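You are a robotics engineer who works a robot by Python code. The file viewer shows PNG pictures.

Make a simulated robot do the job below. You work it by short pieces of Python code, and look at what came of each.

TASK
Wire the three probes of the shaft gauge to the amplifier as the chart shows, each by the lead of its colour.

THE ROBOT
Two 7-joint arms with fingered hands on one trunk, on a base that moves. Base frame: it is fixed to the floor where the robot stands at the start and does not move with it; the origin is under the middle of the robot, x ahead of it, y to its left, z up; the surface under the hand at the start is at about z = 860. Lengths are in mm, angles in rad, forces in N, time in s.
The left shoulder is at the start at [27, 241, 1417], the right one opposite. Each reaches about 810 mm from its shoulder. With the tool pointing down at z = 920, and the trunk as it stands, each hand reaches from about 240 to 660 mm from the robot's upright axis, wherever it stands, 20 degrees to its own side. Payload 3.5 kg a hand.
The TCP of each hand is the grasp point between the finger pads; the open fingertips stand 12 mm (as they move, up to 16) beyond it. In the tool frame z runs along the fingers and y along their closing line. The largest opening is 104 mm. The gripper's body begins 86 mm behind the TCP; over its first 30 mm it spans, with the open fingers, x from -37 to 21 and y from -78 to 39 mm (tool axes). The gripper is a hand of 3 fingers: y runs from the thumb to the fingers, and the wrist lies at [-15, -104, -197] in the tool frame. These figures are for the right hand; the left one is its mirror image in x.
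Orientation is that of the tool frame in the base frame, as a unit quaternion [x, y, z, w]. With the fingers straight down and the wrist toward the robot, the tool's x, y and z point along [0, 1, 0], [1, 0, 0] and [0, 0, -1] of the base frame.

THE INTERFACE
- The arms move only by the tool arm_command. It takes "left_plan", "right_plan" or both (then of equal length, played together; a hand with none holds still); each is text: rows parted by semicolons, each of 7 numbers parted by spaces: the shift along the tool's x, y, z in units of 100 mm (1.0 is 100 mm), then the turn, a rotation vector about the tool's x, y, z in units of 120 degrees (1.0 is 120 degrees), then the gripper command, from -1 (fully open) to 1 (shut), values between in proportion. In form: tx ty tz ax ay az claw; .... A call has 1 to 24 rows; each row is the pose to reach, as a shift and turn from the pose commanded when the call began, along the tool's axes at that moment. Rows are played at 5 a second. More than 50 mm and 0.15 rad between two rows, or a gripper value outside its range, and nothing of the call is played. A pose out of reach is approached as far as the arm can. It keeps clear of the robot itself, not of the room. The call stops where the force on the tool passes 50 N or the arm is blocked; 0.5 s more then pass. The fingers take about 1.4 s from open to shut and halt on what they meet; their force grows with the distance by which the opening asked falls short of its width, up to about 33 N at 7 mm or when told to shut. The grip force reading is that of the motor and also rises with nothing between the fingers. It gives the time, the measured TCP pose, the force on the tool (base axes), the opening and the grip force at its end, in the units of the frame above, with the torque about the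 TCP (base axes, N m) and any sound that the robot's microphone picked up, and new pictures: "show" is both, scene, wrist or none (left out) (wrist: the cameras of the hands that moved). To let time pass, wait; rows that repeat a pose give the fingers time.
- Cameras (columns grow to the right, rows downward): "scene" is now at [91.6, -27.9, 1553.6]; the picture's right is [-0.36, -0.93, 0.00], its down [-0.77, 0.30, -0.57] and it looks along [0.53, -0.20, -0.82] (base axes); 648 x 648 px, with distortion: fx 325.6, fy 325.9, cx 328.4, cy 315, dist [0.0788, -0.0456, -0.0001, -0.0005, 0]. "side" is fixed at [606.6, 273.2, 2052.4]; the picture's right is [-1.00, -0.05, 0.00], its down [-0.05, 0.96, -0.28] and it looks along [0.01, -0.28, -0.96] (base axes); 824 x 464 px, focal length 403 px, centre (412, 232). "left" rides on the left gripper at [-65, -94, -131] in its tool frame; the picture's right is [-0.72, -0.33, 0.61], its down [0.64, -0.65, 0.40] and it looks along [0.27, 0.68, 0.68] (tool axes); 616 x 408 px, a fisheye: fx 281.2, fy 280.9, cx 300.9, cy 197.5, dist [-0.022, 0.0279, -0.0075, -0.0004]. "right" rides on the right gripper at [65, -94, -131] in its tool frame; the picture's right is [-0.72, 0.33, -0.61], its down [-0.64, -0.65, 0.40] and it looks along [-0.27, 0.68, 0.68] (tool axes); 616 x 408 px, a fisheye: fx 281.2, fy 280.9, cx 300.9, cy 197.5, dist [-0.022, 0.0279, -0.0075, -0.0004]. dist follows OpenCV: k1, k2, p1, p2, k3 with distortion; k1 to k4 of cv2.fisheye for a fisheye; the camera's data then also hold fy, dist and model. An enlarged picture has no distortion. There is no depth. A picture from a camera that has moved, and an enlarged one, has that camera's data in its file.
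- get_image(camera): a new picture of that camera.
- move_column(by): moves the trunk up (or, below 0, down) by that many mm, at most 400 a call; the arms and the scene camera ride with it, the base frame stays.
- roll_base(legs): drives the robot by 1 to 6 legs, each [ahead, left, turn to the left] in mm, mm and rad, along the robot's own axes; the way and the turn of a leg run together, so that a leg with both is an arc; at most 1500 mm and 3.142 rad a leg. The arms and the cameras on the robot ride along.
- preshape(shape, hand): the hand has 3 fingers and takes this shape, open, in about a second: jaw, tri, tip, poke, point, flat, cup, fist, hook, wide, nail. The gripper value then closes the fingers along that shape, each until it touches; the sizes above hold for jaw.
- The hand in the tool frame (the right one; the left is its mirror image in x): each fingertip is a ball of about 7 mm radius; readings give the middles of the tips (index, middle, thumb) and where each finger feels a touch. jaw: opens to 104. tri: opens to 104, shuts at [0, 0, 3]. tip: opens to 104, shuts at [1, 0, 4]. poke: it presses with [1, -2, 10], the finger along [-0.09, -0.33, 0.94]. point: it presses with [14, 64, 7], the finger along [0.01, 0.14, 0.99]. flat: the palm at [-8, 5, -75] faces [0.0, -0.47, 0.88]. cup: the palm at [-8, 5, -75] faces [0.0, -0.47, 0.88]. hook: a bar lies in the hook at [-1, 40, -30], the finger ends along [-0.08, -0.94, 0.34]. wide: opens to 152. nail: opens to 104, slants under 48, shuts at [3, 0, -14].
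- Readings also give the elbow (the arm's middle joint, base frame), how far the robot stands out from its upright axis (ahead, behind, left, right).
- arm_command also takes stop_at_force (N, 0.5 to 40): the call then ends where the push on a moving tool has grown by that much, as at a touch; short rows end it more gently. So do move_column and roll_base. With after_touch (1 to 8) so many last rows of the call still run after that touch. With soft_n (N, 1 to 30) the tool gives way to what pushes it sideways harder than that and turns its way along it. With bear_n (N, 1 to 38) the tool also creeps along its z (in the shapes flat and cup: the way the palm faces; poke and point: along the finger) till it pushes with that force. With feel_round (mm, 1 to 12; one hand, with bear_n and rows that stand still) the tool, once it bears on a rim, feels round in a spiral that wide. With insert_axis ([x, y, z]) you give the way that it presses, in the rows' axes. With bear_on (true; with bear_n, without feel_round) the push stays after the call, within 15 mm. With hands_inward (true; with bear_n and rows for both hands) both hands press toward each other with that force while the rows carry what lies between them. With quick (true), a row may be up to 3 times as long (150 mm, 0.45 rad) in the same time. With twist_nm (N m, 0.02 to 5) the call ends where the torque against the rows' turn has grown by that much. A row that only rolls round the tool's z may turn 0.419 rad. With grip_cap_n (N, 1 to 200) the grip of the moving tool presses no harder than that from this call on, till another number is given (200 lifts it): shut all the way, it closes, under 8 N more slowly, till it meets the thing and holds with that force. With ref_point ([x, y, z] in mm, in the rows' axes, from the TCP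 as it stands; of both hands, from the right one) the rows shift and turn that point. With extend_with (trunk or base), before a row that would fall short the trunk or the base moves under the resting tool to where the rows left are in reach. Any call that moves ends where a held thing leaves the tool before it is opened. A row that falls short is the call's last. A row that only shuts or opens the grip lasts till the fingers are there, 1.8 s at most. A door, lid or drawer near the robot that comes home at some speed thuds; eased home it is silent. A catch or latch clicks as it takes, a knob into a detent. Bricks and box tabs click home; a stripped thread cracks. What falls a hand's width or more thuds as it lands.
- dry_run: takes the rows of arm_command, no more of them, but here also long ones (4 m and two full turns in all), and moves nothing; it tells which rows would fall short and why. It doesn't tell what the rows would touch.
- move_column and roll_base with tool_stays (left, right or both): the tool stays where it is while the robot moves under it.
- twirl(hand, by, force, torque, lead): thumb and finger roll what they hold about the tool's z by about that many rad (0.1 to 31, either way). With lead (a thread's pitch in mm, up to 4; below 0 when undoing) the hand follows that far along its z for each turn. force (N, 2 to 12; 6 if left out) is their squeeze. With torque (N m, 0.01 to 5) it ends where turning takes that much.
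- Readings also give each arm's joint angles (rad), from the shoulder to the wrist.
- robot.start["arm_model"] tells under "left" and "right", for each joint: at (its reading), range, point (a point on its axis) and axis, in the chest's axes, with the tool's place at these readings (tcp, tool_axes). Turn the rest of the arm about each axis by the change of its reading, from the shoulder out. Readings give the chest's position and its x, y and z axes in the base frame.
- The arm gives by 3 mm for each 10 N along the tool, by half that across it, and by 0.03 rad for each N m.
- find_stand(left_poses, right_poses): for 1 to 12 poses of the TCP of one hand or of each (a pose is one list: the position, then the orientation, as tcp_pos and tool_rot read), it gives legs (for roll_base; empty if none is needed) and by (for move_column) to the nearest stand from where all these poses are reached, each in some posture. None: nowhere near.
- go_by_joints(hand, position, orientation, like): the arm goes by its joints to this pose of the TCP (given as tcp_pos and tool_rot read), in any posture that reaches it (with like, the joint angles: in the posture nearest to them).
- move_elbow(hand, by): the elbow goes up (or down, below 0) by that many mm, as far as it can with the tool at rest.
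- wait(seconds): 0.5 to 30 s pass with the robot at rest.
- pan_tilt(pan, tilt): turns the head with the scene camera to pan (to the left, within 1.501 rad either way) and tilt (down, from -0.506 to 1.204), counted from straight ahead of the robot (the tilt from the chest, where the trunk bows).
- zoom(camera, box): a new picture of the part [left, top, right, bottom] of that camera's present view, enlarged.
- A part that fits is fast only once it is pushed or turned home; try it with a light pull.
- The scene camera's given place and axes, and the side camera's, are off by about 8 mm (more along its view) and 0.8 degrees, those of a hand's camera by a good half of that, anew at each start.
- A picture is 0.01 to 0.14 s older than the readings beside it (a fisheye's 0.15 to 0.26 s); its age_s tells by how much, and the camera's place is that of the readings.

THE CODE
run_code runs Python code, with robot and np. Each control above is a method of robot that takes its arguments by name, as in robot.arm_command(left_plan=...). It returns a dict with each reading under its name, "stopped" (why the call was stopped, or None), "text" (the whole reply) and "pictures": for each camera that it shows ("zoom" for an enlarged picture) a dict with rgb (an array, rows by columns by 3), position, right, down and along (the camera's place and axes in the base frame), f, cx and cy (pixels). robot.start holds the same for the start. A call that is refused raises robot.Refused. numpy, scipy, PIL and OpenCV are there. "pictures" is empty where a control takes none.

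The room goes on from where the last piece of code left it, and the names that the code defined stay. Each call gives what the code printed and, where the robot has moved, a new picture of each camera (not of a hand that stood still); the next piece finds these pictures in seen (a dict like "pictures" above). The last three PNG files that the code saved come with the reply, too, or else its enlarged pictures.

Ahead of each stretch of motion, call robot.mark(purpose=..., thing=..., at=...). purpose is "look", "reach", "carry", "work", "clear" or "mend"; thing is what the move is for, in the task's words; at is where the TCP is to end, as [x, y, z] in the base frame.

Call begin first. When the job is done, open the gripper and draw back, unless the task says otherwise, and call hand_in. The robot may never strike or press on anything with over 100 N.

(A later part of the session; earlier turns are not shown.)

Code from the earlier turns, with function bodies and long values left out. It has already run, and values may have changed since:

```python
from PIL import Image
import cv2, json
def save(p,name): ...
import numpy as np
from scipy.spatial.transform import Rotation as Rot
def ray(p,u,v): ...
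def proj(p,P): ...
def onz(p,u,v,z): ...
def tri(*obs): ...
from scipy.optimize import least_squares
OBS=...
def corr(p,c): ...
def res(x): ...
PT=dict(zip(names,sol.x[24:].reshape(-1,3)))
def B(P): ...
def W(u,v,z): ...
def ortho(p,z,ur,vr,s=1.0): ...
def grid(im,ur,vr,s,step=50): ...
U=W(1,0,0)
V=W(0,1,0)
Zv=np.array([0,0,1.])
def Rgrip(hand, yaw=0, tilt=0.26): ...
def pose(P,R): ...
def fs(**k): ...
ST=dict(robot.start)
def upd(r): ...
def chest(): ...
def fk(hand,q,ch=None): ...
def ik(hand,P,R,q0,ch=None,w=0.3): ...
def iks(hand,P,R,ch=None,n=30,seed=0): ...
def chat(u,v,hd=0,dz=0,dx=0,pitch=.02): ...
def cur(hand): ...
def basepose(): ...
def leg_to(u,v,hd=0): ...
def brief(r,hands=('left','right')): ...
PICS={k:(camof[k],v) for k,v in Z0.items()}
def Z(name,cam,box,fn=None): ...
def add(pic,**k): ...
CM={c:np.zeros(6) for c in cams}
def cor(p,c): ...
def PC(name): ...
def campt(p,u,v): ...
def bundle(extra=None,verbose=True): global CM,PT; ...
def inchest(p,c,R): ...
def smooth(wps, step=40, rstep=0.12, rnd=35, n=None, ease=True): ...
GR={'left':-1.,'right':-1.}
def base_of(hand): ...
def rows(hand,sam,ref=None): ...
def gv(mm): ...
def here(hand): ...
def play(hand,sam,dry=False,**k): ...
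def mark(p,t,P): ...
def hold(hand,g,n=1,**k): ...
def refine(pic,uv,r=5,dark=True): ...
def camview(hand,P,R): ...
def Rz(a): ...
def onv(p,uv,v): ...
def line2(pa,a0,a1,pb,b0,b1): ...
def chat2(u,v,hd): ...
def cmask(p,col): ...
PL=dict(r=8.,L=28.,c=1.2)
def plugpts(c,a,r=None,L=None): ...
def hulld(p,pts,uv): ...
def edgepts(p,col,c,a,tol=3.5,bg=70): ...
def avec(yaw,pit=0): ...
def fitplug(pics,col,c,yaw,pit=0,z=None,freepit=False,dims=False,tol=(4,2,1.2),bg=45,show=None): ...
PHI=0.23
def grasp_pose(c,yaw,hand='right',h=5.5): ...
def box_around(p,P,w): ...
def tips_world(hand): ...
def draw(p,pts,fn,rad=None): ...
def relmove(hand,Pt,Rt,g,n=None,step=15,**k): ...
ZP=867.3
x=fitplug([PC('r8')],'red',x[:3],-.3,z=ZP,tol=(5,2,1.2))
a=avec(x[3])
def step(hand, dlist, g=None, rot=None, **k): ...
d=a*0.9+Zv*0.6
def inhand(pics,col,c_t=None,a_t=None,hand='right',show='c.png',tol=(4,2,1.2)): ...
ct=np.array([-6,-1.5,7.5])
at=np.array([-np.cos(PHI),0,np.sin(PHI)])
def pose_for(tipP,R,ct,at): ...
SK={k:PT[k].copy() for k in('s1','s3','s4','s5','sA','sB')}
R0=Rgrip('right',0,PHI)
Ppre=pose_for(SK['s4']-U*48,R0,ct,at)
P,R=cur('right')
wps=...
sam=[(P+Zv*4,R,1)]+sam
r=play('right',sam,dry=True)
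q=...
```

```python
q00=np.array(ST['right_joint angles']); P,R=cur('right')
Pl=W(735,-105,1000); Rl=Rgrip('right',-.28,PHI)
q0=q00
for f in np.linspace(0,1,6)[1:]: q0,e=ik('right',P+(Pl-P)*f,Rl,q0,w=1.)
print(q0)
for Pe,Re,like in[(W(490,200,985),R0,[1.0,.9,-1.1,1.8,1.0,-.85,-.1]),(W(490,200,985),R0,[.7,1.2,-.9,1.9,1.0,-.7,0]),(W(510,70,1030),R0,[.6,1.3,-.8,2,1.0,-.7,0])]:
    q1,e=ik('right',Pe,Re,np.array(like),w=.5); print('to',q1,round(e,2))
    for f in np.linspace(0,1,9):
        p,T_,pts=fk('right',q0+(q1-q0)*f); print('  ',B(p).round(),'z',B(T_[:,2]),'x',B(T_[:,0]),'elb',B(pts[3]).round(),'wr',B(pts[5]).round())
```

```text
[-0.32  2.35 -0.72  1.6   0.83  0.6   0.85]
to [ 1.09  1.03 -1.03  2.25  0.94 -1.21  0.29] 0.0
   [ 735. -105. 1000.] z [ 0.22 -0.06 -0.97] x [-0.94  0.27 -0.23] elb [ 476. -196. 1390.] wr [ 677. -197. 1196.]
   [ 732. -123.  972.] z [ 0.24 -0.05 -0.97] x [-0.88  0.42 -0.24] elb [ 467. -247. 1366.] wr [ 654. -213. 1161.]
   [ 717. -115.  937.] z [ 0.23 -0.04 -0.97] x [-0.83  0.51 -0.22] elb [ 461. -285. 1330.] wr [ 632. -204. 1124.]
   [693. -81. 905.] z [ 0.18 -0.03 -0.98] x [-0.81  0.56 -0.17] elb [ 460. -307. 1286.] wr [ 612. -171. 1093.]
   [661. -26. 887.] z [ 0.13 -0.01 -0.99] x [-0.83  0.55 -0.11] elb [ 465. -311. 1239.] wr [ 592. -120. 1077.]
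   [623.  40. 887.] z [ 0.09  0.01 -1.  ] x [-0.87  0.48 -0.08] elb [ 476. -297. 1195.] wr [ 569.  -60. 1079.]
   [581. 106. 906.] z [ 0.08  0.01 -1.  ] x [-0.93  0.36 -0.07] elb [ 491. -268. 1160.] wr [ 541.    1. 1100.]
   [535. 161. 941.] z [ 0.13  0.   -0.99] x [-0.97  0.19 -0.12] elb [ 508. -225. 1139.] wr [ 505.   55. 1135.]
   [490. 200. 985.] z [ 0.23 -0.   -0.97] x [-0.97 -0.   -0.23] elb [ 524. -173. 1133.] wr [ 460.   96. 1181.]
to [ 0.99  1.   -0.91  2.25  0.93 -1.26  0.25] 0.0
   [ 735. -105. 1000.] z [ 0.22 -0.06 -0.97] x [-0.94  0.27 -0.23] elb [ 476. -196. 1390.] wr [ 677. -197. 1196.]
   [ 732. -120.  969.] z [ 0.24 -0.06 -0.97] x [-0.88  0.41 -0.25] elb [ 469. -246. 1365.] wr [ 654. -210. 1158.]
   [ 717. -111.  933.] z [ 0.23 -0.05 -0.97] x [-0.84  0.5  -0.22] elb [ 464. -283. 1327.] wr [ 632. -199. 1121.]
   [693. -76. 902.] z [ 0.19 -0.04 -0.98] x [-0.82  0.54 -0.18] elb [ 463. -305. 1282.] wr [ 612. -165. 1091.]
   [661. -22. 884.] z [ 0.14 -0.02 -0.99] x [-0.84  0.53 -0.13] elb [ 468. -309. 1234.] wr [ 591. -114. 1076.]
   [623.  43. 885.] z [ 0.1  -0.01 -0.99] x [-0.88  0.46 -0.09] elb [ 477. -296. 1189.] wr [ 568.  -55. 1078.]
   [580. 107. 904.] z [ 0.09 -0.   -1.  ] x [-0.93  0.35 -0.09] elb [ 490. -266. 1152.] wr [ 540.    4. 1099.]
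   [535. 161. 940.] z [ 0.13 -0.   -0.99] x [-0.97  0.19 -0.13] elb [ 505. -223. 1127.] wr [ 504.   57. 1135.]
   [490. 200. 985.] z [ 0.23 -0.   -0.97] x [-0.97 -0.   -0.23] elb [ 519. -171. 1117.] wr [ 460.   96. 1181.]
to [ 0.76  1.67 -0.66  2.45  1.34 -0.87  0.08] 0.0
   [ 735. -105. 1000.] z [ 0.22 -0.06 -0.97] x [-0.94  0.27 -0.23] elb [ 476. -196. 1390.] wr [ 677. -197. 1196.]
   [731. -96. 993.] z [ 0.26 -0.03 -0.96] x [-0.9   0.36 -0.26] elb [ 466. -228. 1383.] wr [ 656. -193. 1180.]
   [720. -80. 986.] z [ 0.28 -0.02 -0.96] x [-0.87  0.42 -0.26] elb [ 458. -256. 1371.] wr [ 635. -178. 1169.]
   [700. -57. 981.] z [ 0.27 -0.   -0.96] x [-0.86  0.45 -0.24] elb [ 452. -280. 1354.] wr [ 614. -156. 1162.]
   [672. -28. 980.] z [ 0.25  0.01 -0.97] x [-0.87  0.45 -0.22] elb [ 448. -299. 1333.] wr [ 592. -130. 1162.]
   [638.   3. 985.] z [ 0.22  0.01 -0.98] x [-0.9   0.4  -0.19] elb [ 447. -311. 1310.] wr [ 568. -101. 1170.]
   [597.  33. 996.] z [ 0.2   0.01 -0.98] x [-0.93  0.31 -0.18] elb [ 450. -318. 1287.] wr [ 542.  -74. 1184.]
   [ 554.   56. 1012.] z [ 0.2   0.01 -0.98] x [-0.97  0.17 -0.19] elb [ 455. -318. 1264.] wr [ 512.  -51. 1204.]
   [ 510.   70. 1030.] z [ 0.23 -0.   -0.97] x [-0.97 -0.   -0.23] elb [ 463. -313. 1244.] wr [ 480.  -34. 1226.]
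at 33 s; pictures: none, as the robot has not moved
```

```python
Pl=W(735,-110,1020); q0=q00
for f in np.linspace(0,1,6)[1:]: q0,e=ik('right',P+(Pl-P)*f,Rl,q0,w=1.)
Pe=W(500,130,1025)
q1,e=ik('right',Pe,R0,np.array([.9,1.45,-.85,2.35,1.2,-.9,.1]),w=.5); print(q0,q1,e)
for f in np.linspace(0,1,7): print(B(fk('right',q0+(q1-q0)*f)[0]).round(),end=' ')
print()
mark('carry','red lead',Ppre)
sam=[(P+Zv*4,R,1)]+smooth([(P+Zv*4,R,1),(P+Zv*50-U*10,R,1),(Pl,Rl,1)],step=32,rnd=30)
r=play('right',sam); print(r['right_fingertips'],r.get('right_touch'))
```

```text
[-0.3   2.39 -0.76  1.6   0.83  0.65  0.89] [ 1.01  1.32 -0.84  2.4   1.17 -1.15  0.2 ] 0.001111710970410289
[ 735. -110. 1020.] [ 731. -113.  992.] [709. -84. 963.] [671. -29. 947.] [620.  38. 954.] [559.  96. 983.] [ 500.  130. 1025.] 
t 35.3 stopped None
right uvz [ 734.85 -110.11 1018.7 ] F [0.5  0.34 0.3 ] T [-0.   -0.01 -0.03] open 6.9 gf 17.7 q [-0.264, 2.377, -0.754, 1.609, 0.775, 0.613, 0.922] elb [ 469. -199. 1404.]
 err [-0.15 -0.11 -1.3 ] rot 0.009
  > right joints allow a turn about the tool's z of: [2.443, -6.283]
[[5.9, 10.4, 4.2], [-10.4, 8.9, 4.2], [-0.1, -12.9, 3.0]] [[6.2, 6.2, 5.5], [-10.2, 5.2, 6.1], [1.9, -8.2, 5.0]]
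at 35 s; pictures: scene, right, side
```

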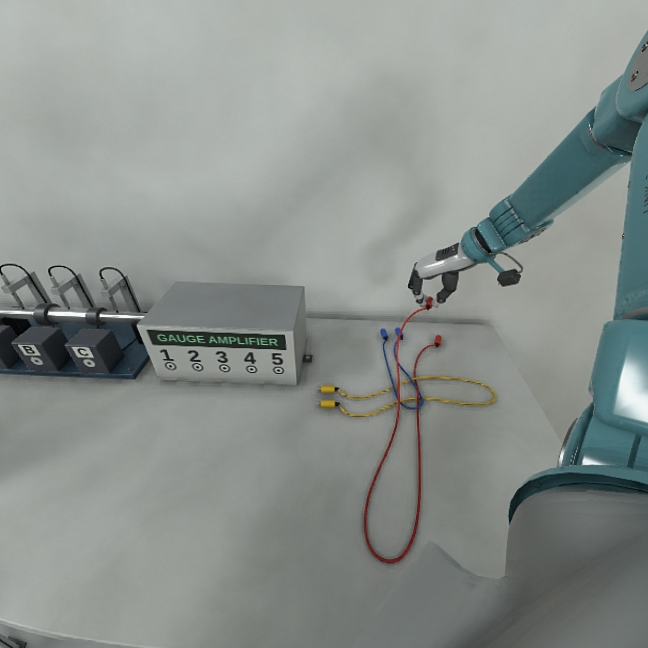

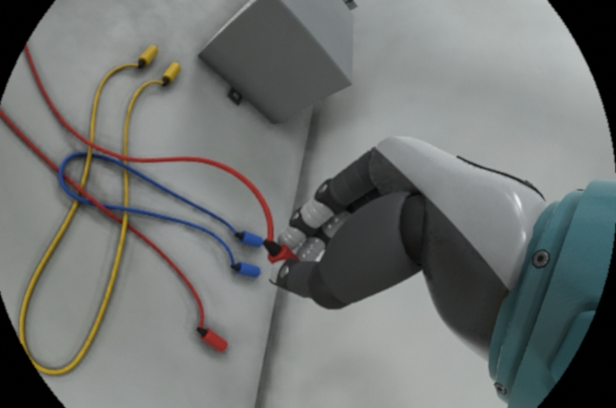

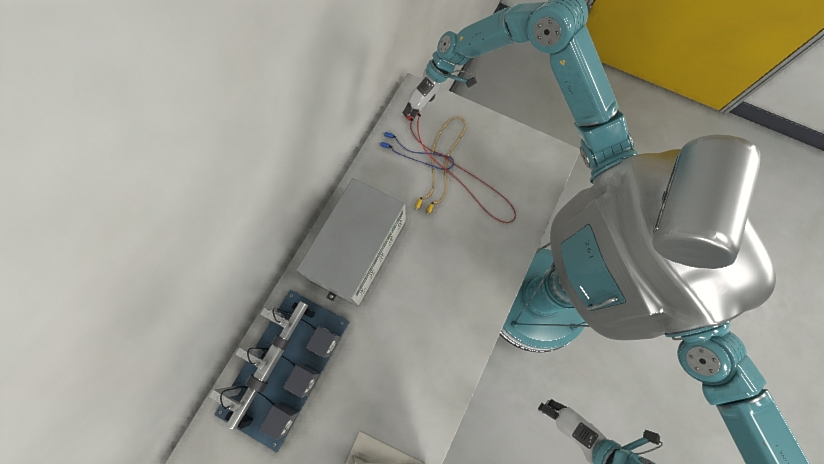

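```python
q0=np.array(ST['right_joint angles'])
def simq(hand,q,sam,pr=3):
    for i,s in enumerate(sam):
        q,e=ik(hand,s[0],s[1],q,w=1.)
        if i%pr==0 or i==len(sam)-1: print('   ',B(s[0]).round(),q,round(e,1),B(fk(hand,q)[2][3]).round())
    return q
for Pe,like in[(W(505,100,1030),[.85,1.58,-.72,2.42,1.3,-.95,.1]),(W(500,140,1020),[.95,1.55,-.85,2.35,1.2,-.95,.2])]:
    q1,e=ik('right',Pe,R0,np.array(like),w=.5); print(q1,round(e,2))
    print([B(fk('right',q0+(q1-q0)*f)[0]).round().tolist() for f in np.linspace(0,1,7)])
    simq('right',q1,smooth([(Pe,R0,1),(W(480,235,965),R0,1),(Ppre,R0,1),(Ppre+U*58,R0,1)],step=30))
```

```text
[ 0.89  1.47 -0.71  2.43  1.25 -1.06  0.14] 0.0
[[734.0, -109.0, 1020.0], [730.0, -100.0, 999.0], [711.0, -71.0, 980.0], [675.0, -24.0, 971.0], [624.0, 29.0, 977.0], [565.0, 74.0, 999.0], [505.0, 100.0, 1030.0]]
    [ 503.  110. 1025.] [ 0.89  1.41 -0.73  2.42  1.21 -1.1   0.16] 0.0 [ 495. -271. 1186.]
    [490. 184. 990.] [ 0.95  1.05 -0.85  2.3   0.96 -1.27  0.24] 0.0 [ 516. -187. 1120.]
    [504. 240. 947.] [ 0.96  0.86 -0.95  2.07  0.83 -1.22  0.18] 0.0 [ 512. -136. 1089.]
    [579. 251. 912.] [ 0.96  0.84 -0.95  1.75  0.94 -1.03 -0.08] 0.0 [ 512. -130. 1087.]
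    [609. 251. 912.] [ 0.99  0.83 -0.94  1.64  1.01 -1.   -0.19] 0.0 [ 515. -125. 1091.]
[ 1.05  1.28 -0.89  2.38  1.14 -1.16  0.22] 0.0
[[734.0, -109.0, 1020.0], [731.0, -112.0, 991.0], [710.0, -82.0, 961.0], [673.0, -25.0, 944.0], [621.0, 43.0, 949.0], [561.0, 104.0, 978.0], [500.0, 140.0, 1020.0]]
    [ 498.  150. 1014.] [ 1.05  1.23 -0.9   2.36  1.1  -1.18  0.24] 0.0 [ 514. -227. 1162.]
    [485. 216. 975.] [ 1.05  0.96 -1.01  2.22  0.89 -1.24  0.29] 0.0 [ 522. -155. 1117.]
    [530. 246. 928.] [ 1.02  0.88 -1.05  1.95  0.87 -1.09  0.14] 0.0 [ 518. -136. 1100.]
    [600. 251. 912.] [ 1.05  0.86 -1.04  1.67  1.02 -0.96 -0.12] 0.0 [ 520. -128. 1103.]
    [609. 251. 912.] [ 1.06  0.86 -1.04  1.64  1.04 -0.95 -0.15] 0.0 [ 520. -127. 1104.]
at 35 s; pictures: none, as the robot has not moved
```

```python
Pe=W(505,100,1030); q1,e=ik('right',Pe,R0,np.array([.83,1.62,-.70,2.42,1.33,-.92,.1]),w=.5); print(q1)
r=brief(robot.go_by_joints(hand='right',position=list(map(float,Pe)),orientation=list(map(float,Rot.from_matrix(R0).as_quat())),like=list(map(float,q1))),['right'])
if r['stopped'] is None:
    P,R=cur('right')
    sam=smooth([(P,R,1),(W(475,235,985),R0,1),(Ppre,R0,1)],step=30,rnd=40)
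    r=play('right',sam); print(r['right_fingertips'],r.get('right_touch'))
```

```text
[ 0.87  1.47 -0.7   2.43  1.25 -1.06  0.14]
t 38.4 stopped None
right uvz [ 504.09  100.1  1029.6 ] F [ 0.42 -0.91  0.  ] T [0. 0. 0.] open 6.1 gf 17.9 q [0.803, 1.452, -0.632, 2.431, 1.243, -1.07, 0.14] elb [ 490. -282. 1194.]
t 40.9 stopped None
right uvz [552.44 249.7  911.3 ] F [-0.09 -0.04 -0.1 ] T [0.01 0.   0.  ] open 6.0 gf 18.2 q [0.909, 0.819, -0.911, 1.847, 0.866, -1.089, -0.002] elb [ 510. -133. 1077.]
 err [ 1.7  -1.53 -0.8 ] rot 0.004
  > right joints allow a turn about the tool's z of: [2.443, -2.967]
[[4.4, 9.5, 3.7], [-11.1, 8.1, 4.2], [-0.1, -12.9, 3.0]] [[5.5, 6.3, 4.7], [-10.0, 4.3, 6.6], [0.6, -7.9, 5.0]]
at 41 s; pictures: scene, right, side
```

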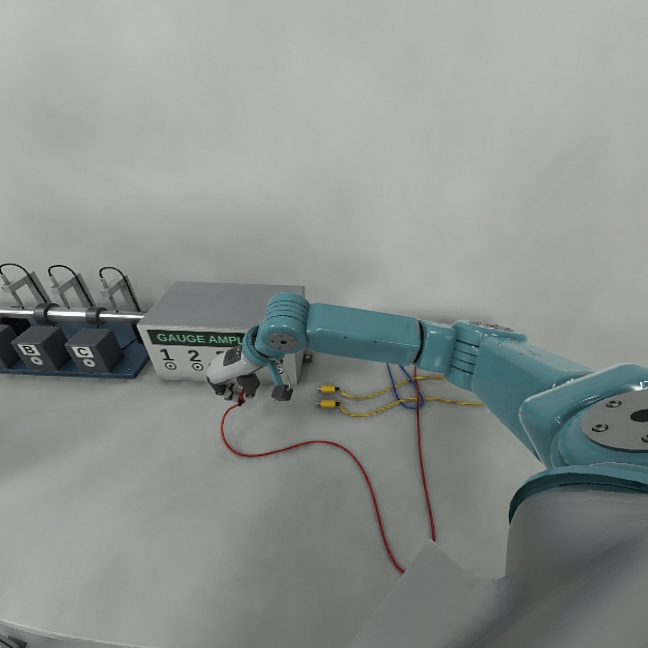

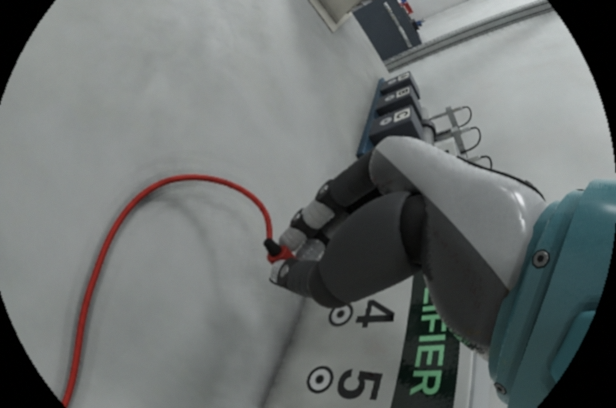

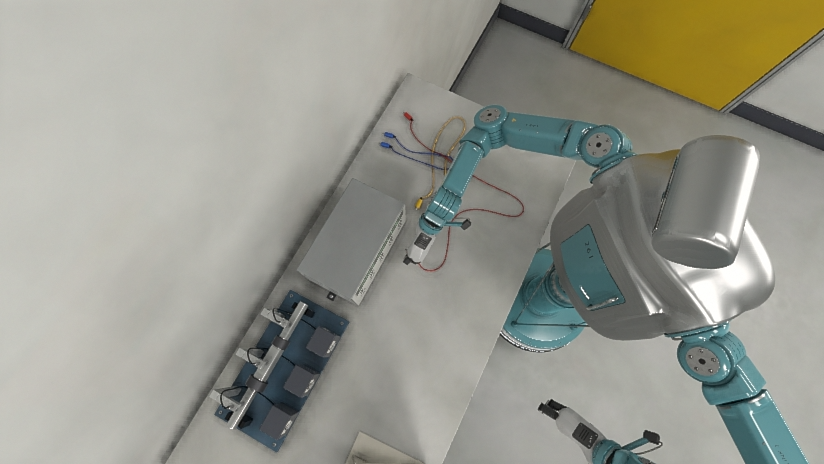

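```python
def camnow(cam):
    return cor(robot.get_image(camera=cam)['pictures'][cam],CM[cam])
def zoomat(name,cam,P,w,fn=None):
    return Z(name,cam,box_around(camnow(cam),P,w),fn)
P,R=cur('right')
Z('r10','right',[240,215,390,405],'a.png');zoomat('s12','scene',P,54,'b.png');zoomat('l8','left',P+U*30,45,'c.png')
```

```text
at 41 s; pictures: a.png, b.png, c.png
```

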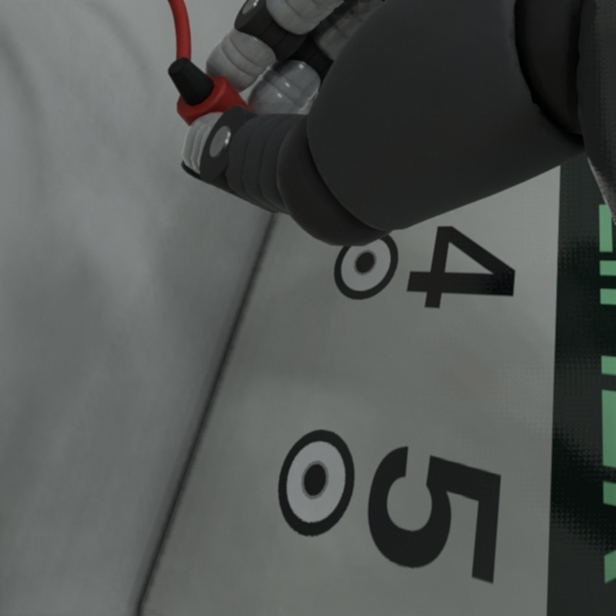

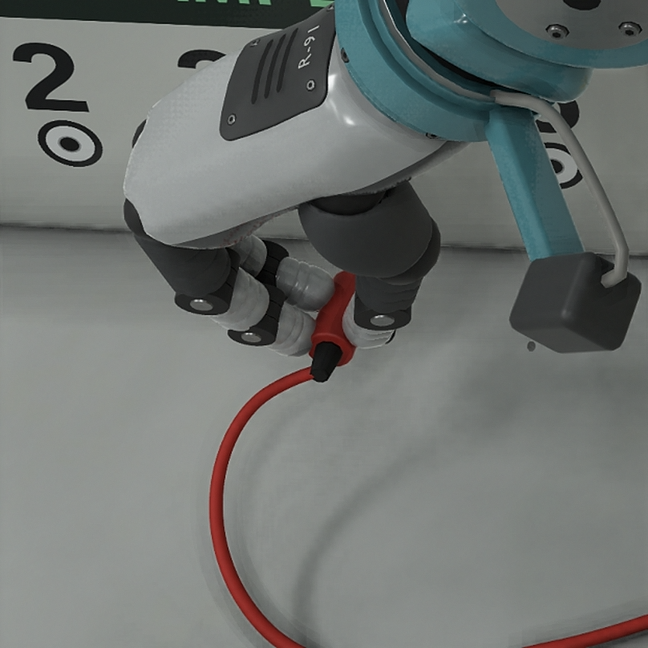

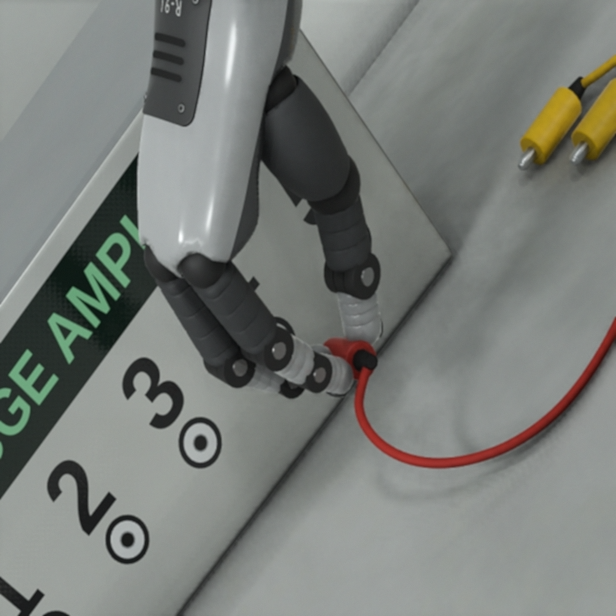

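```python
Z('r11','right',[245,215,335,305],'a.png');zoomat('d4','side',P+U*30,39,'b.png')
```

```text
at 41 s; pictures: a.png, b.png
```

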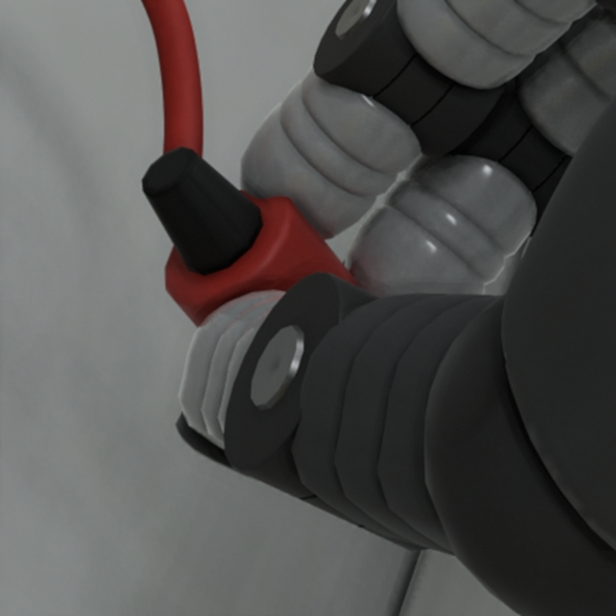

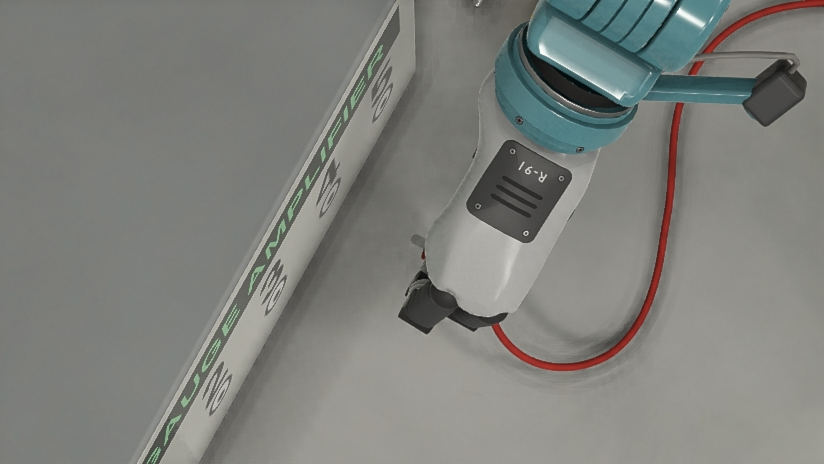

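```python
add('r10',s4=refine('r10',(366,262),16),s5=refine('r10',(316,482),22))
add('s12',s2=refine('s12',(70,143),14))
add('l8',s3=refine('l8',(200,443),11),s2=refine('l8',(127,539),11))
def extra(Q):
    r=[(Q[n][2]-867.3)/.3 for n in('Y1','Y2','B1','B2','R1','R2')]
    s=[Q['s%d'%i] for i in range(1,6)]
    for i in(1,2,3): r+=list((s[i]-s[0]-(s[4]-s[0])*i/4)/.1)
    r+=[(s[0][2]-s[4][2])/.1,(Q['sA'][2]-Q['sB'][2])/.1]
    return np.array(r)
add('zc',sC=None); OBS['sC'].pop('zc')
bundle(extra)
# boot geometry from the yellow plugs
for n,uv in(('Y2',(238,416)),('Y1',(455,402))):
    x=fitplug([PC('r3')],'yellow',PT[n],1.62,z=867.3,dims=True); print('boot end',(onz(PC('r3'),*uv,867.3)-x[:3])@avec(x[3]))
x=fitplug([PC('s6')],'yellow',PT['Y2'],1.62,z=867.3,dims=True); print('tip',(onz(PC('s6'),537.5,451,867.3)-x[:3])@avec(x[3]),'boot',(onz(PC('s6'),616,451,867.3)-x[:3])@avec(x[3]))
```

```text
scene [ -3.78   6.1  -13.56] [ 0.02 -0.58 -1.04]
side [-0.26  4.14 -3.4 ] [0.65 0.37 0.33]
left [ 1.82 -1.49  8.04] [-0.17  0.36  0.01]
right [-0.29 -1.08 -0.59] [ 0.15  0.3  -0.27]
rms 0.7767150852413321 [('cTR', 'r1', np.float64(2.7)), ('cFR', 'r2', np.float64(2.0)), ('Y1', 'r1', np.float64(2.2)), ('bolt', 'r2', np.float64(2.0)), ('B1', 'R', np.float64(2.7)), ('B2', 'r2', np.float64(2.5)), ('R1', 'r2', np.float64(1.9))]
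TFR [ 631.18  158.65 1007.17]
BFR [632.03 158.18 860.12]
TFL [ 630.92  453.42 1005.81]
TBR [ 798.04  158.66 1005.99]
cTR [ 539.58  279.67 1123.47]
cTL [ 521.64  578.7  1121.6 ]
cbBR [580.74 280.7  859.82]
cFR [390.83 269.3  861.13]
cFL [371.61 570.43 861.53]
s1 [629.06 417.96 903.54]
s2 [629.3  361.96 903.54]
s3 [629.56 305.95 903.55]
s4 [629.8  249.95 903.54]
s5 [630.05 193.95 903.54]
Y1 [619.26  90.77 867.29]
Y2 [580.43  88.3  867.34]
bolt [715.63 144.2  863.17]
B1 [812.36 -40.96 867.3 ]
B2 [818.76 -79.27 867.3 ]
R1 [ 809.08 -135.62  867.28]
R2 [ 796.46 -172.76  867.31]
sA [628.43 806.02 901.18]
sB [629.23 695.44 901.18]
gbR [645.61 520.57 871.84]
gbL [644.85 873.07 870.52]
yellow uvz [580.74  88.18 867.3 ] yaw 1.63 pit 0.0 r,L [ 7.34 28.69] n [397] rms 0.03
boot end -23.22759507875741
yellow uvz [619.31  90.68 867.3 ] yaw 1.631 pit 0.0 r,L [ 7.33 28.64] n [363] rms 0.04
boot end -23.60834754720646
yellow uvz [580.47  89.53 867.3 ] yaw 1.614 pit -0.0 r,L [ 7.35 28.44] n [120] rms 0.18
tip 23.020943831880142 boot -24.480550999186317
at 41 s; pictures: none, as the robot has not moved
```

```python
PL.update(r=7.33,L=28.6,pin=9.0,b0=4.3,b1=2.6,bl=9.4)
SK={k:PT[k].copy() for k in('s1','s2','s3','s4','s5','sA','sB')}
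def ringpts(c,a,prof):
    e1=np.cross(a,Zv); e1/=np.linalg.norm(e1); e2=np.cross(a,e1); t=np.linspace(0,2*np.pi,36,endpoint=False)
    ring=np.outer(np.cos(t),e1)+np.outer(np.sin(t),e2)
    return np.vstack([c+a*s+ring*rr for s,rr in prof])
def bootpts(c,a,b=None):
    b0,b1,bl=b if b is not None else (PL['b0'],PL['b1'],PL['bl']); return ringpts(c,a,[(-PL['L']/2,b0),(-PL['L']/2-bl,b1)])
def scale(p,c): return p['f']/((c-p['position'])@p['along'])
def bootedges(p,c,a,tol,thr=48):
    im=np.asarray(p['rgb']).astype(int); m=((im.max(2)<thr)&(np.ptp(im,axis=2)<22)).astype(np.uint8)
    m=cv2.morphologyEx(m,cv2.MORPH_CLOSE,np.ones((3,3),np.uint8))
    cs,_=cv2.findContours(m,cv2.RETR_EXTERNAL,cv2.CHAIN_APPROX_NONE)
    if not cs: return np.zeros((0,2))
    uv=np.vstack([x[:,0] for x in cs]).astype(float); d,h=hulld(p,bootpts(c,a),uv); uv=uv[np.abs(d)<tol*scale(p,c)]
    o=uv-h.mean(0); o/=np.linalg.norm(o,axis=1,keepdims=True); return uv+o*.5
# boot shape from the lying yellow plug
p=PC('r3'); x=fitplug([p],'yellow',PT['Y2'],1.62,z=867.3); c,a=x[:3],avec(x[3]); uv=bootedges(p,c,a,1.5)
s=least_squares(lambda b:hulld(p,bootpts(c,a,b),uv)[0],[4.3,2.6,9.4],loss='cauchy'); print('boot',s.x,len(uv)); PL.update(b0=s.x[0],b1=s.x[1],bl=s.x[2])
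def anchor(name,obs,s=3.):
    p=PC(name)
    def f(t):
        q=dict(p,position=p['position']+t)
        return np.r_[np.concatenate([(proj(q,SK[k] if isinstance(k,str) else k)-uv)/scale(q,SK[k] if isinstance(k,str) else k)/.2 for k,uv in obs.items()]),t/s]
    r=least_squares(f,np.zeros(3)); print(name,'shift',B(r.x),'res',round(float(np.abs(r.fun[:-3]).max()*.2),2))
    return dict(p,position=p['position']+r.x)
def fit2(pics,col,c,a,keys=(),tols=(3,1.8,1.0,.7),show='c.png',thr=48,prior=(4,.3),bg=0):
    x=np.r_[c,np.arctan2(a@V,a@U),np.arcsin(a[2])]; x0=x.copy()
    for tl in tols:
        E=[(edgepts(p,col,x[:3],avec(x[3],x[4]),tl,bg)[0],bootedges(p,x[:3],avec(x[3],x[4]),tl,thr),scale(p,x[:3])) for p in pics]
        def f(y):
            c,a=y[:3],avec(y[3],y[4]); pb,pt=plugpts(c,a),bootpts(c,a); r=[]
            for p,(e1,e2,sc) in zip(pics,E):
                for pts,e,one in((pb,e1,True),(pt,e2,False)):
                    if len(e):
                        d=hulld(p,pts,e)[0]/sc; k=tl/4
                        d=np.where(d<0,-k*np.sqrt(np.log1p((d/k)**2)),k*np.sqrt(2*(np.sqrt(1+(d/k)**2)-1)))
                        r+=list(d/.25*np.sqrt(3/max(sc,1.5))*.5)
            for p,sgn,uv in keys: r+=list((proj(p,c+a*sgn)-uv)/scale(p,c)/.3)
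            return np.r_[r,(y[:3]-x0[:3])/prior[0],(y[3:]-x0[3:])/prior[1]]
        x=least_squares(f,x,x_scale=[1,1,1,.05,.05]).x
    c,a=x[:3],avec(x[3],x[4]); ims=[]
    for p,(e1,e2,sc) in list(zip(pics,E))+[(k[0],(np.zeros((0,2)),np.zeros((0,2)),scale(k[0],c))) for k in keys if not any(k[0] is q for q in pics)]:
        cx,cy=proj(p,c); w=30*sc; k=220/w; M=np.array([[k,0,220-cx*k],[0,k,220-cy*k]])
        im=cv2.warpAffine(np.asarray(p['rgb']).astype(np.uint8),M,(440,440),flags=cv2.INTER_CUBIC); tr=lambda q:(np.atleast_2d(q)*k+M[:,2]).round().astype(np.int32)
        for pts in(plugpts(c,a),bootpts(c,a),ringpts(c,a,[(PL['L']/2,2.3),(PL['L']/2+7,2.3),(PL['L']/2+9,.8)])): cv2.polylines(im,[tr(hulld(p,pts,np.zeros((1,2)))[1])],True,(0,255,0),1)
        for q in np.vstack([e1,e2]): cv2.circle(im,tuple(tr(q)[0]),0,(255,255,255),1)
        ims.append(im)
    if show: Image.fromarray(np.hstack(ims)).save(show)
    print(col,'centre',B(c),'yaw',round(x[3],3),'pitch',round(x[4],3),'tip',B(c+a*23.3)); return c,a
pr=anchor('r10',{k:OBS[k]['r10'] for k in('s4','s5')}); sh=pr['position']-PC('r10')['position']
pr11=dict(PC('r11')); pr11['position']=pr11['position']+sh
ps=anchor('s12',{'s2':OBS['s2']['s12']}); pl=anchor('l8',{k:OBS[k]['l8'] for k in('s3','s2')})
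pd=anchor('d4',dict(s5=(385,108),s4=(332,204),s3=(278,301),s2=(222,401)))
c,a=fit2([pr11,ps,pl],'red',P+sh+R@ct,R@at,keys=[(pd,23.3,(411,239))])
print('socket',B(SK['s4']),'in tool',R.T@(c-P-sh),R.T@a)
```

```text
yellow uvz [580.74  88.22 867.3 ] yaw 1.631 pit 0.0 r,L [ 7.33 28.6 ] n [397] rms 0.04
boot [4.12 3.62 9.94] 192
r10 shift [ 1.32  0.24 -0.17] res 0.07
s12 shift [-0.16 -0.23 -0.3 ] res 0.0
l8 shift [-0.02  0.36 -0.32] res 0.06
d4 shift [ 2.34 -3.12 -1.06] res 0.35
red centre [561.84 248.1  902.23] yaw -0.016 pitch -0.062 tip [585.09 247.71 900.79]
socket [629.8  249.95 903.54] in tool [-5.83 -1.89 10.5 ] [-0.96 -0.02  0.29]
at 41 s; pictures: c.png
```

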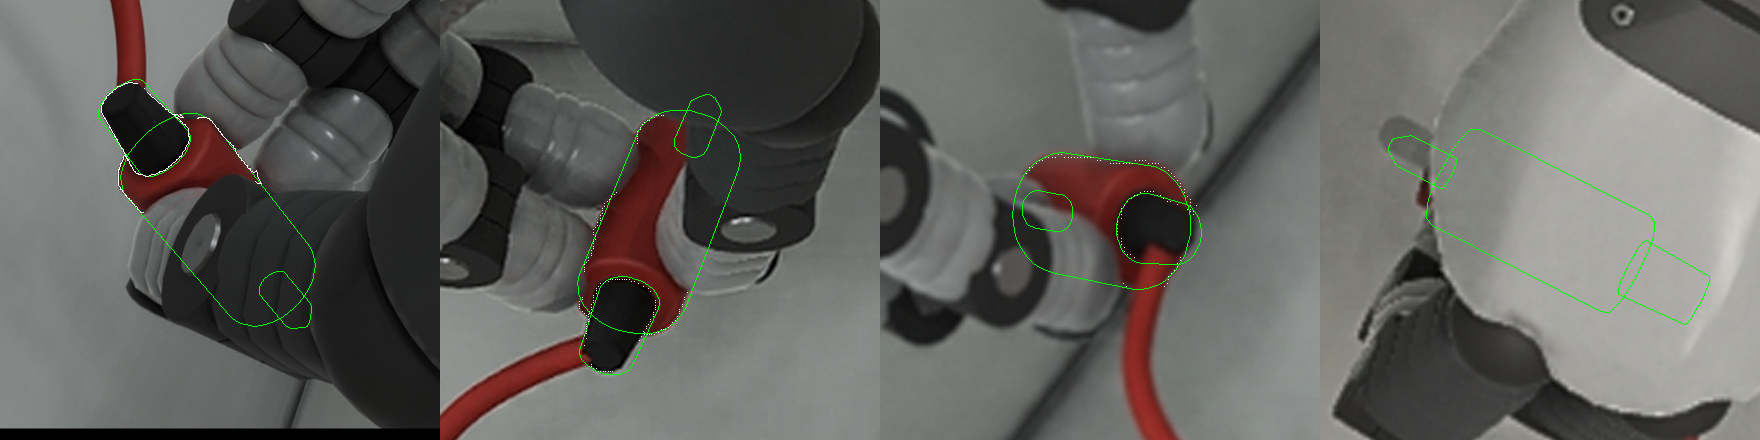

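```python
PL.update(b0=4.2,b1=2.75,bl=9.5)
im=np.asarray(pd['rgb']).astype(np.uint8).copy(); im=cv2.resize(im[70:330,250:470],None,fx=4,fy=4,interpolation=cv2.INTER_CUBIC)
for k in('s3','s4','s5'):
    q=(proj(pd,SK[k])-[250,70]+.5)*4; cv2.circle(im,tuple(q.astype(int)),3,(255,0,0),1)
q=(np.array([411,239])-[250,70]+.5)*4; cv2.circle(im,tuple(q.astype(int)),3,(255,0,0),1)
Image.fromarray(im).save('a.png')
c,a=fit2([pr11,ps,pl],'red',c,a,keys=[(pd,23.3,(411,239))])
print('socket',B(SK['s4']),'in tool',R.T@(c-P-sh),R.T@a)
c2,a2=fit2([pr11,ps],'red',c,a,show=None);c2,a2=fit2([pr11,pl],'red',c,a,show=None);c2,a2=fit2([ps,pl],'red',c,a,show=None)
```

```text
red centre [561.4  248.05 902.55] yaw -0.021 pitch -0.048 tip [584.66 247.56 901.44]
socket [629.8  249.95 903.54] in tool [-5.47 -1.93 10.09] [-0.96 -0.02  0.27]
red centre [561.78 248.58 901.78] yaw -0.021 pitch -0.051 tip [585.04 248.08 900.61]
red centre [561.13 248.23 902.41] yaw 0.002 pitch -0.067 tip [584.37 248.28 900.86]
red centre [560.67 248.4  902.69] yaw -0.004 pitch -0.074 tip [583.9  248.31 900.97]
at 41 s; pictures: a.png, c.png
```

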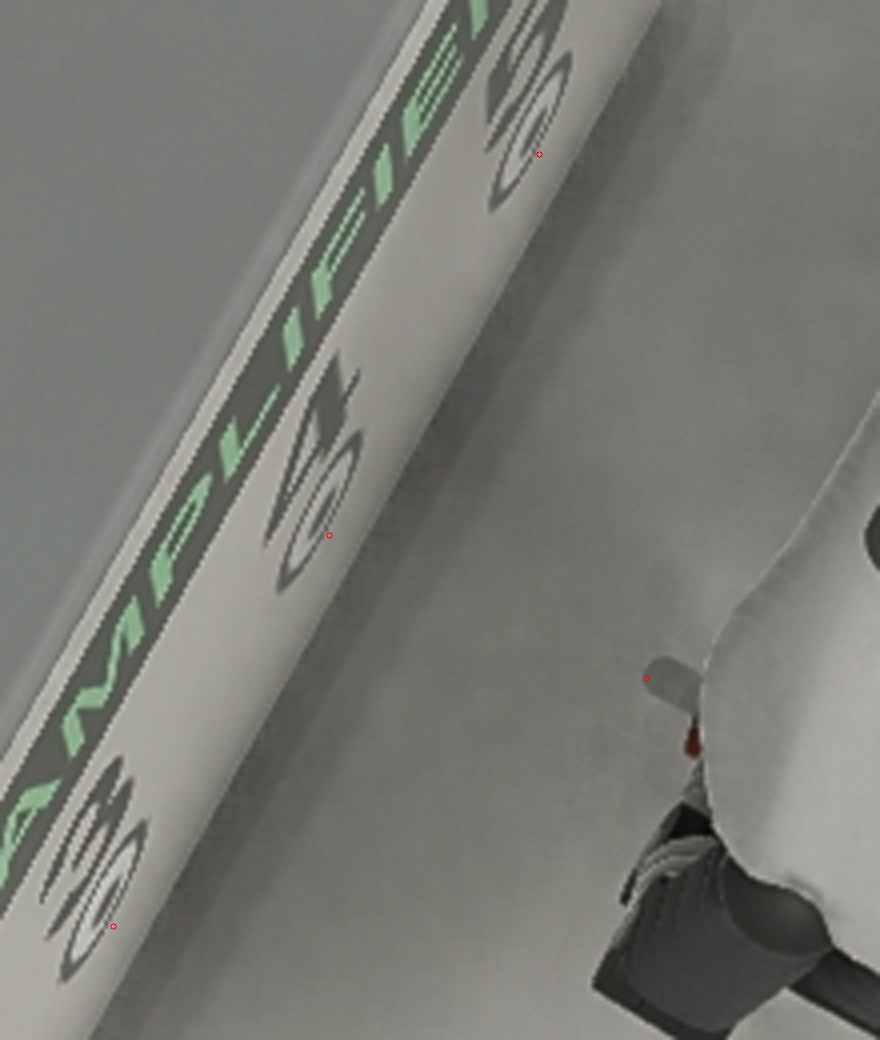

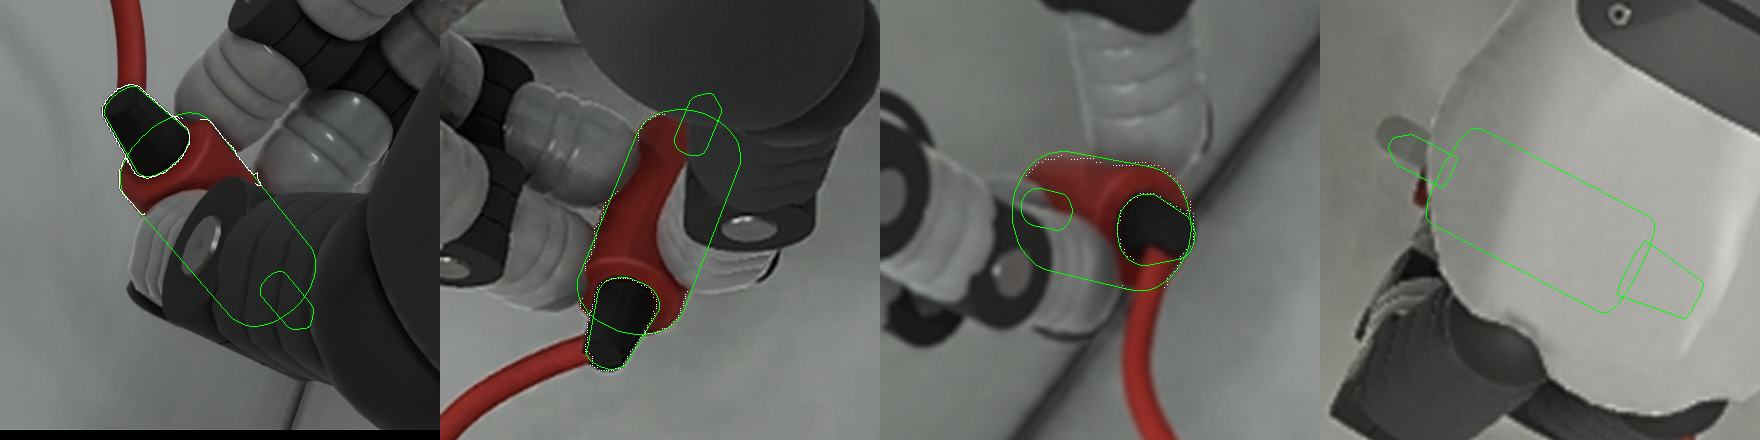

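```python
pd=anchor('d4',dict(s5=(382,102.3),s4=(329.5,197.5),s3=(275.5,294.8)))
c,a=fit2([pr11,ps,pl],'red',c,a,keys=[(pd,23.3,(411,236.5))],show=None)
ct,at=R.T@(c-P-sh),R.T@a
def aim(hand,c,a,sh,target,n=5,axis=None,gain=1.,**k):
    # bring the pin's tip to target and its axis onto the socket's, as shifts from the present pose
    P,R=cur(hand); axis=U if axis is None else axis
    w=np.cross(a,axis); w=w/np.linalg.norm(w)*np.arcsin(min(1,np.linalg.norm(w)))*gain
    tip=c+a*23.3; tt=R.T@(tip-P-sh); sam=[]
    fs=np.cumsum(np.r_[.6,np.ones(n-3),.7,.3]) if n>3 else np.arange(1,n+1.); fs=fs/fs[-1]
    for f in fs:
        fl=min(1,f*1.6); Rn=Rot.from_rotvec(w*fl).as_matrix()@R; d=target-tip; da=(d@axis)*axis
        sam.append((tip-sh+da*f+(d-da)*fl-Rn@tt,Rn,GR[hand]))
    return play(hand,sam,**k)
mark('carry','red lead',P+SK['s4']-(c+a*23.3)+U*9)
r=aim('right',c,a,sh,SK['s4']-U*4.5); print(r['right_fingertips'],r.get('right_touch'))
P,R=cur('right')
Z('r12','right',[240,215,380,405],'a.png');zoomat('s13','scene',P,54,'b.png');zoomat('l9','left',P,45,'c.png');Z('r13','right',[245,215,335,305]);zoomat('d5','side',P+U*10,39)
```

```text
d4 shift [-0.39 -0.72 -0.03] res 0.05
red centre [561.12 248.29 902.42] yaw -0.004 pitch -0.066 tip [584.37 248.2  900.88]
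t 42.2 stopped None
right uvz [591.92 252.16 912.9 ] F [-0.37 -0.39  0.1 ] T [ 0.01  0.   -0.03] open 6.0 gf 18.0 q [0.939, 0.82, -0.911, 1.752, 0.866, -1.044, -0.098] elb [ 511. -129. 1079.]
 err [-0.84  0.83  0.99] rot 0.008
  > right joints allow a turn about the tool's z of: [3.84, -2.793]
[[4.4, 9.5, 3.7], [-11.1, 8.1, 4.2], [-0.1, -12.9, 3.0]] [[4.3, 6.0, 4.3], [-8.4, 3.5, 7.7], [1.2, -8.3, 5.0]]
at 42 s; pictures: scene, right, side, a.png, b.png, c.png
```

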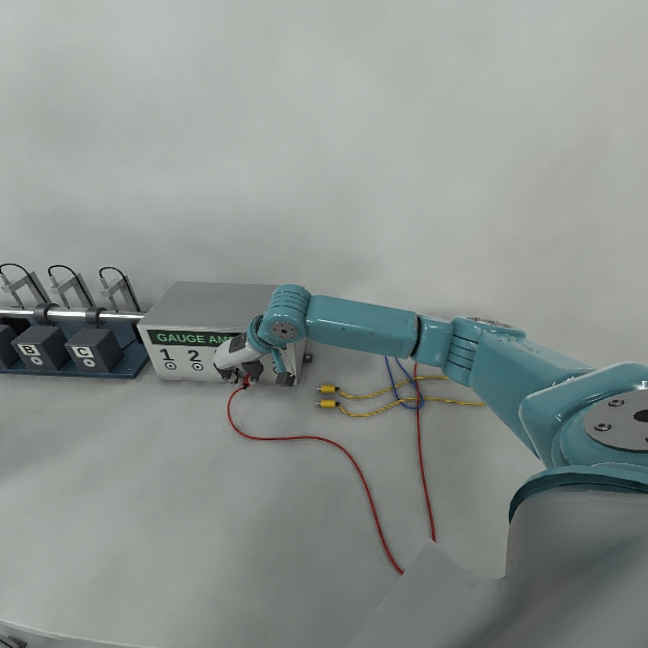

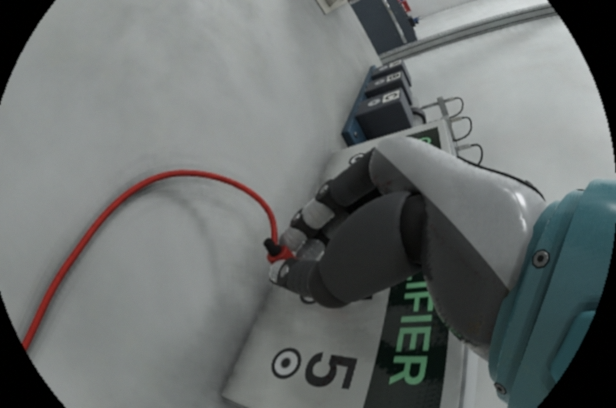

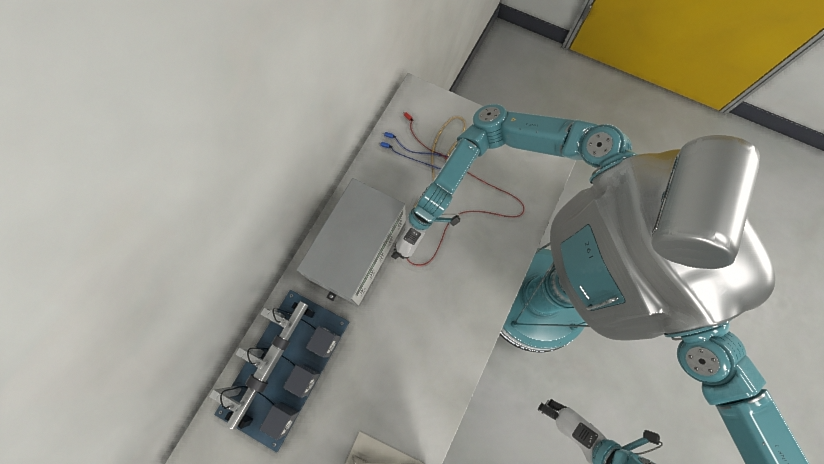

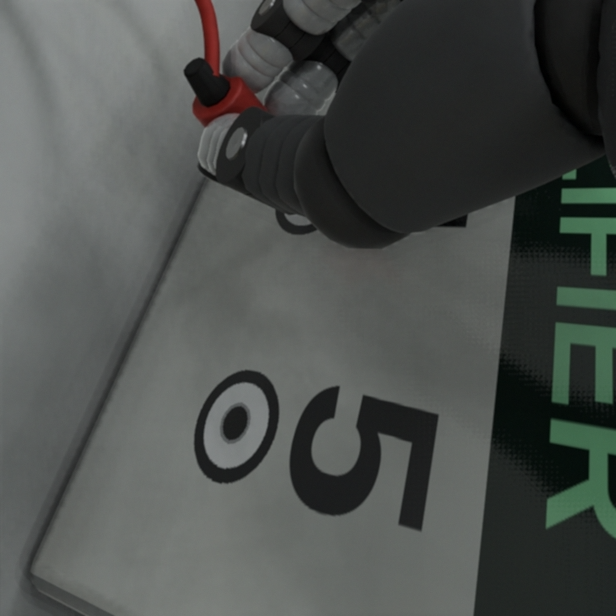

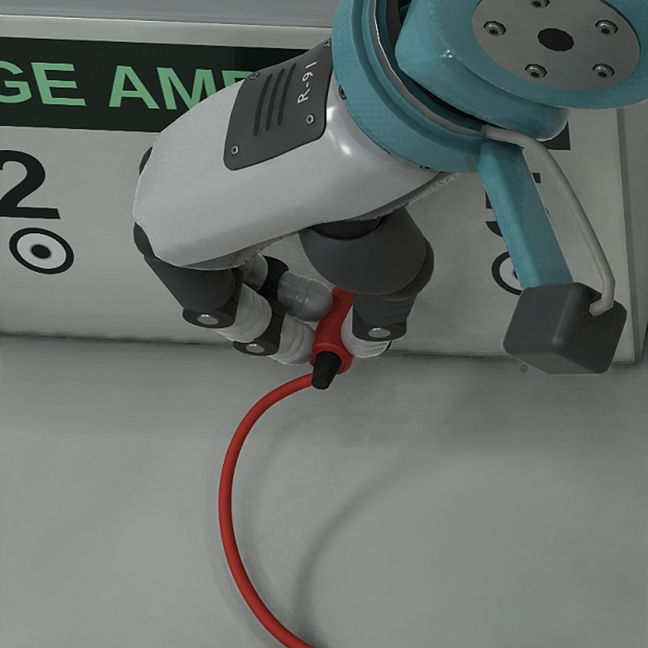

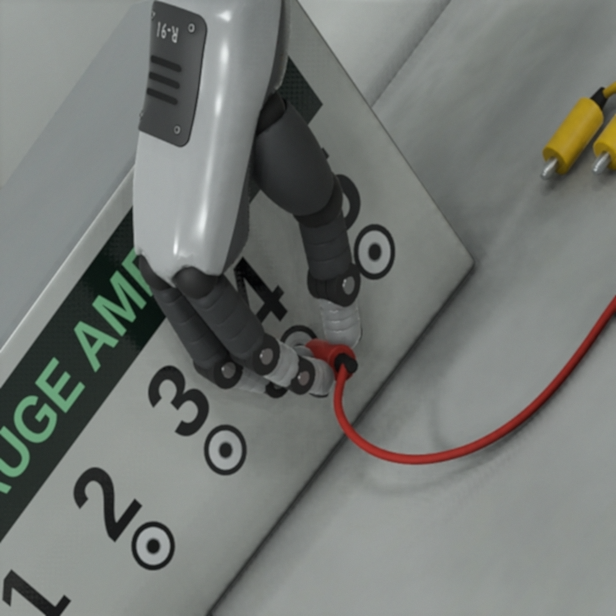

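```python
def autosock(name,keys,SKd=None):
    p=PC(name); o={}
    for k in keys:
        uv=proj(p,SK[k]); sc=scale(p,SK[k]); o[k]=refine(name,refine(name,uv,int(5.5*sc*.8)),int(5.5*sc*.8))
    return o
def shifted(name,sh): p=dict(PC(name)); p['position']=p['position']+sh; return p
pr=anchor('r12',autosock('r12',['s5'])); sh=pr['position']-PC('r12')['position']
ps=anchor('s13',autosock('s13',['s2'])); pl=anchor('l9',autosock('l9',['s2','s3','s5']))
c,a=fit2([shifted('r13',sh),ps,pl],'red',P+sh+R@ct,R@at)
print('socket',B(SK['s4']),'in tool',R.T@(c-P-sh),R.T@a)
save(PICS['d5'][1],'b.png')
```

```text
r12 shift [-1.35  0.46 -1.51] res 0.01
s13 shift [-0.04 -0.38 -0.27] res 0.0
l9 shift [-0.26  0.36 -0.43] res 0.26
red centre [599.23 250.17 902.67] yaw 0.013 pitch 0.034 tip [622.51 250.48 903.45]
socket [629.8  249.95 903.54] in tool [-5.75 -2.49 10.86] [-0.97  0.01  0.26]
at 42 s; pictures: c.png, b.png
```

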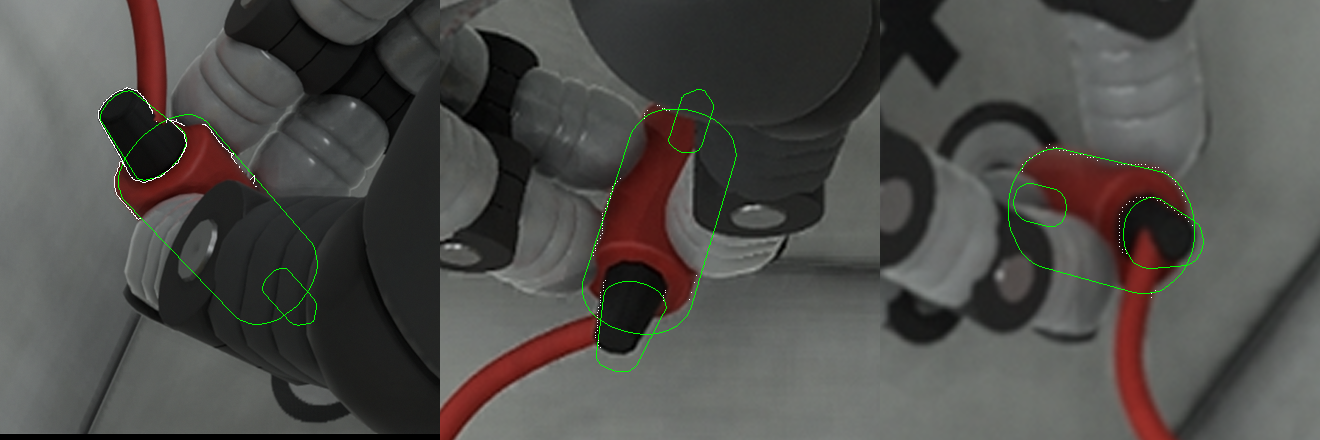

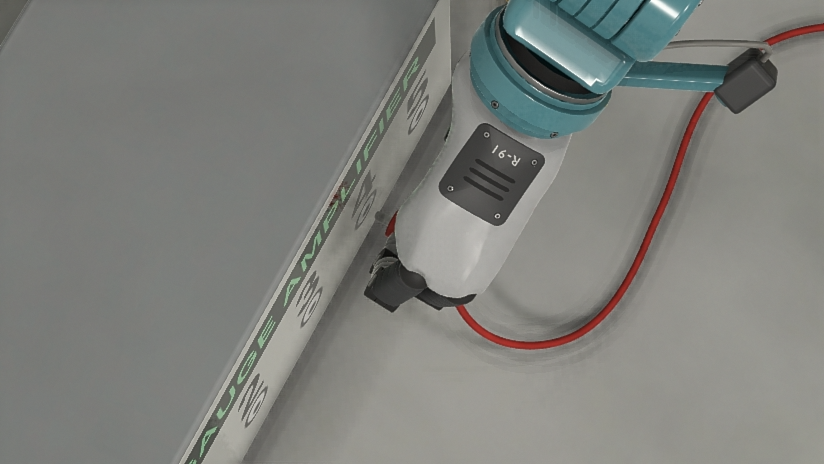

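```python
pd=anchor('d5',autosock('d5',['s2','s3','s5']))
c,a=fit2([ps,pl],'red',c+U*2+Zv*1,R@at,prior=(5,.02),tols=(3,2,1.2,.7),keys=[(pd,23.3,(374,215.5))])
print('socket',B(SK['s4']),'in tool',R.T@(c-P),R.T@a)
```

```text
d5 shift [-1.94 -1.63 -5.3 ] res 0.83
red centre [599.83 250.36 903.  ] yaw 0.006 pitch -0.011 tip [623.13 250.49 902.74]
socket [629.8  249.95 903.54] in tool [-4.69 -1.84 11.76] [-0.95  0.01  0.3 ]
at 42 s; pictures: c.png
```

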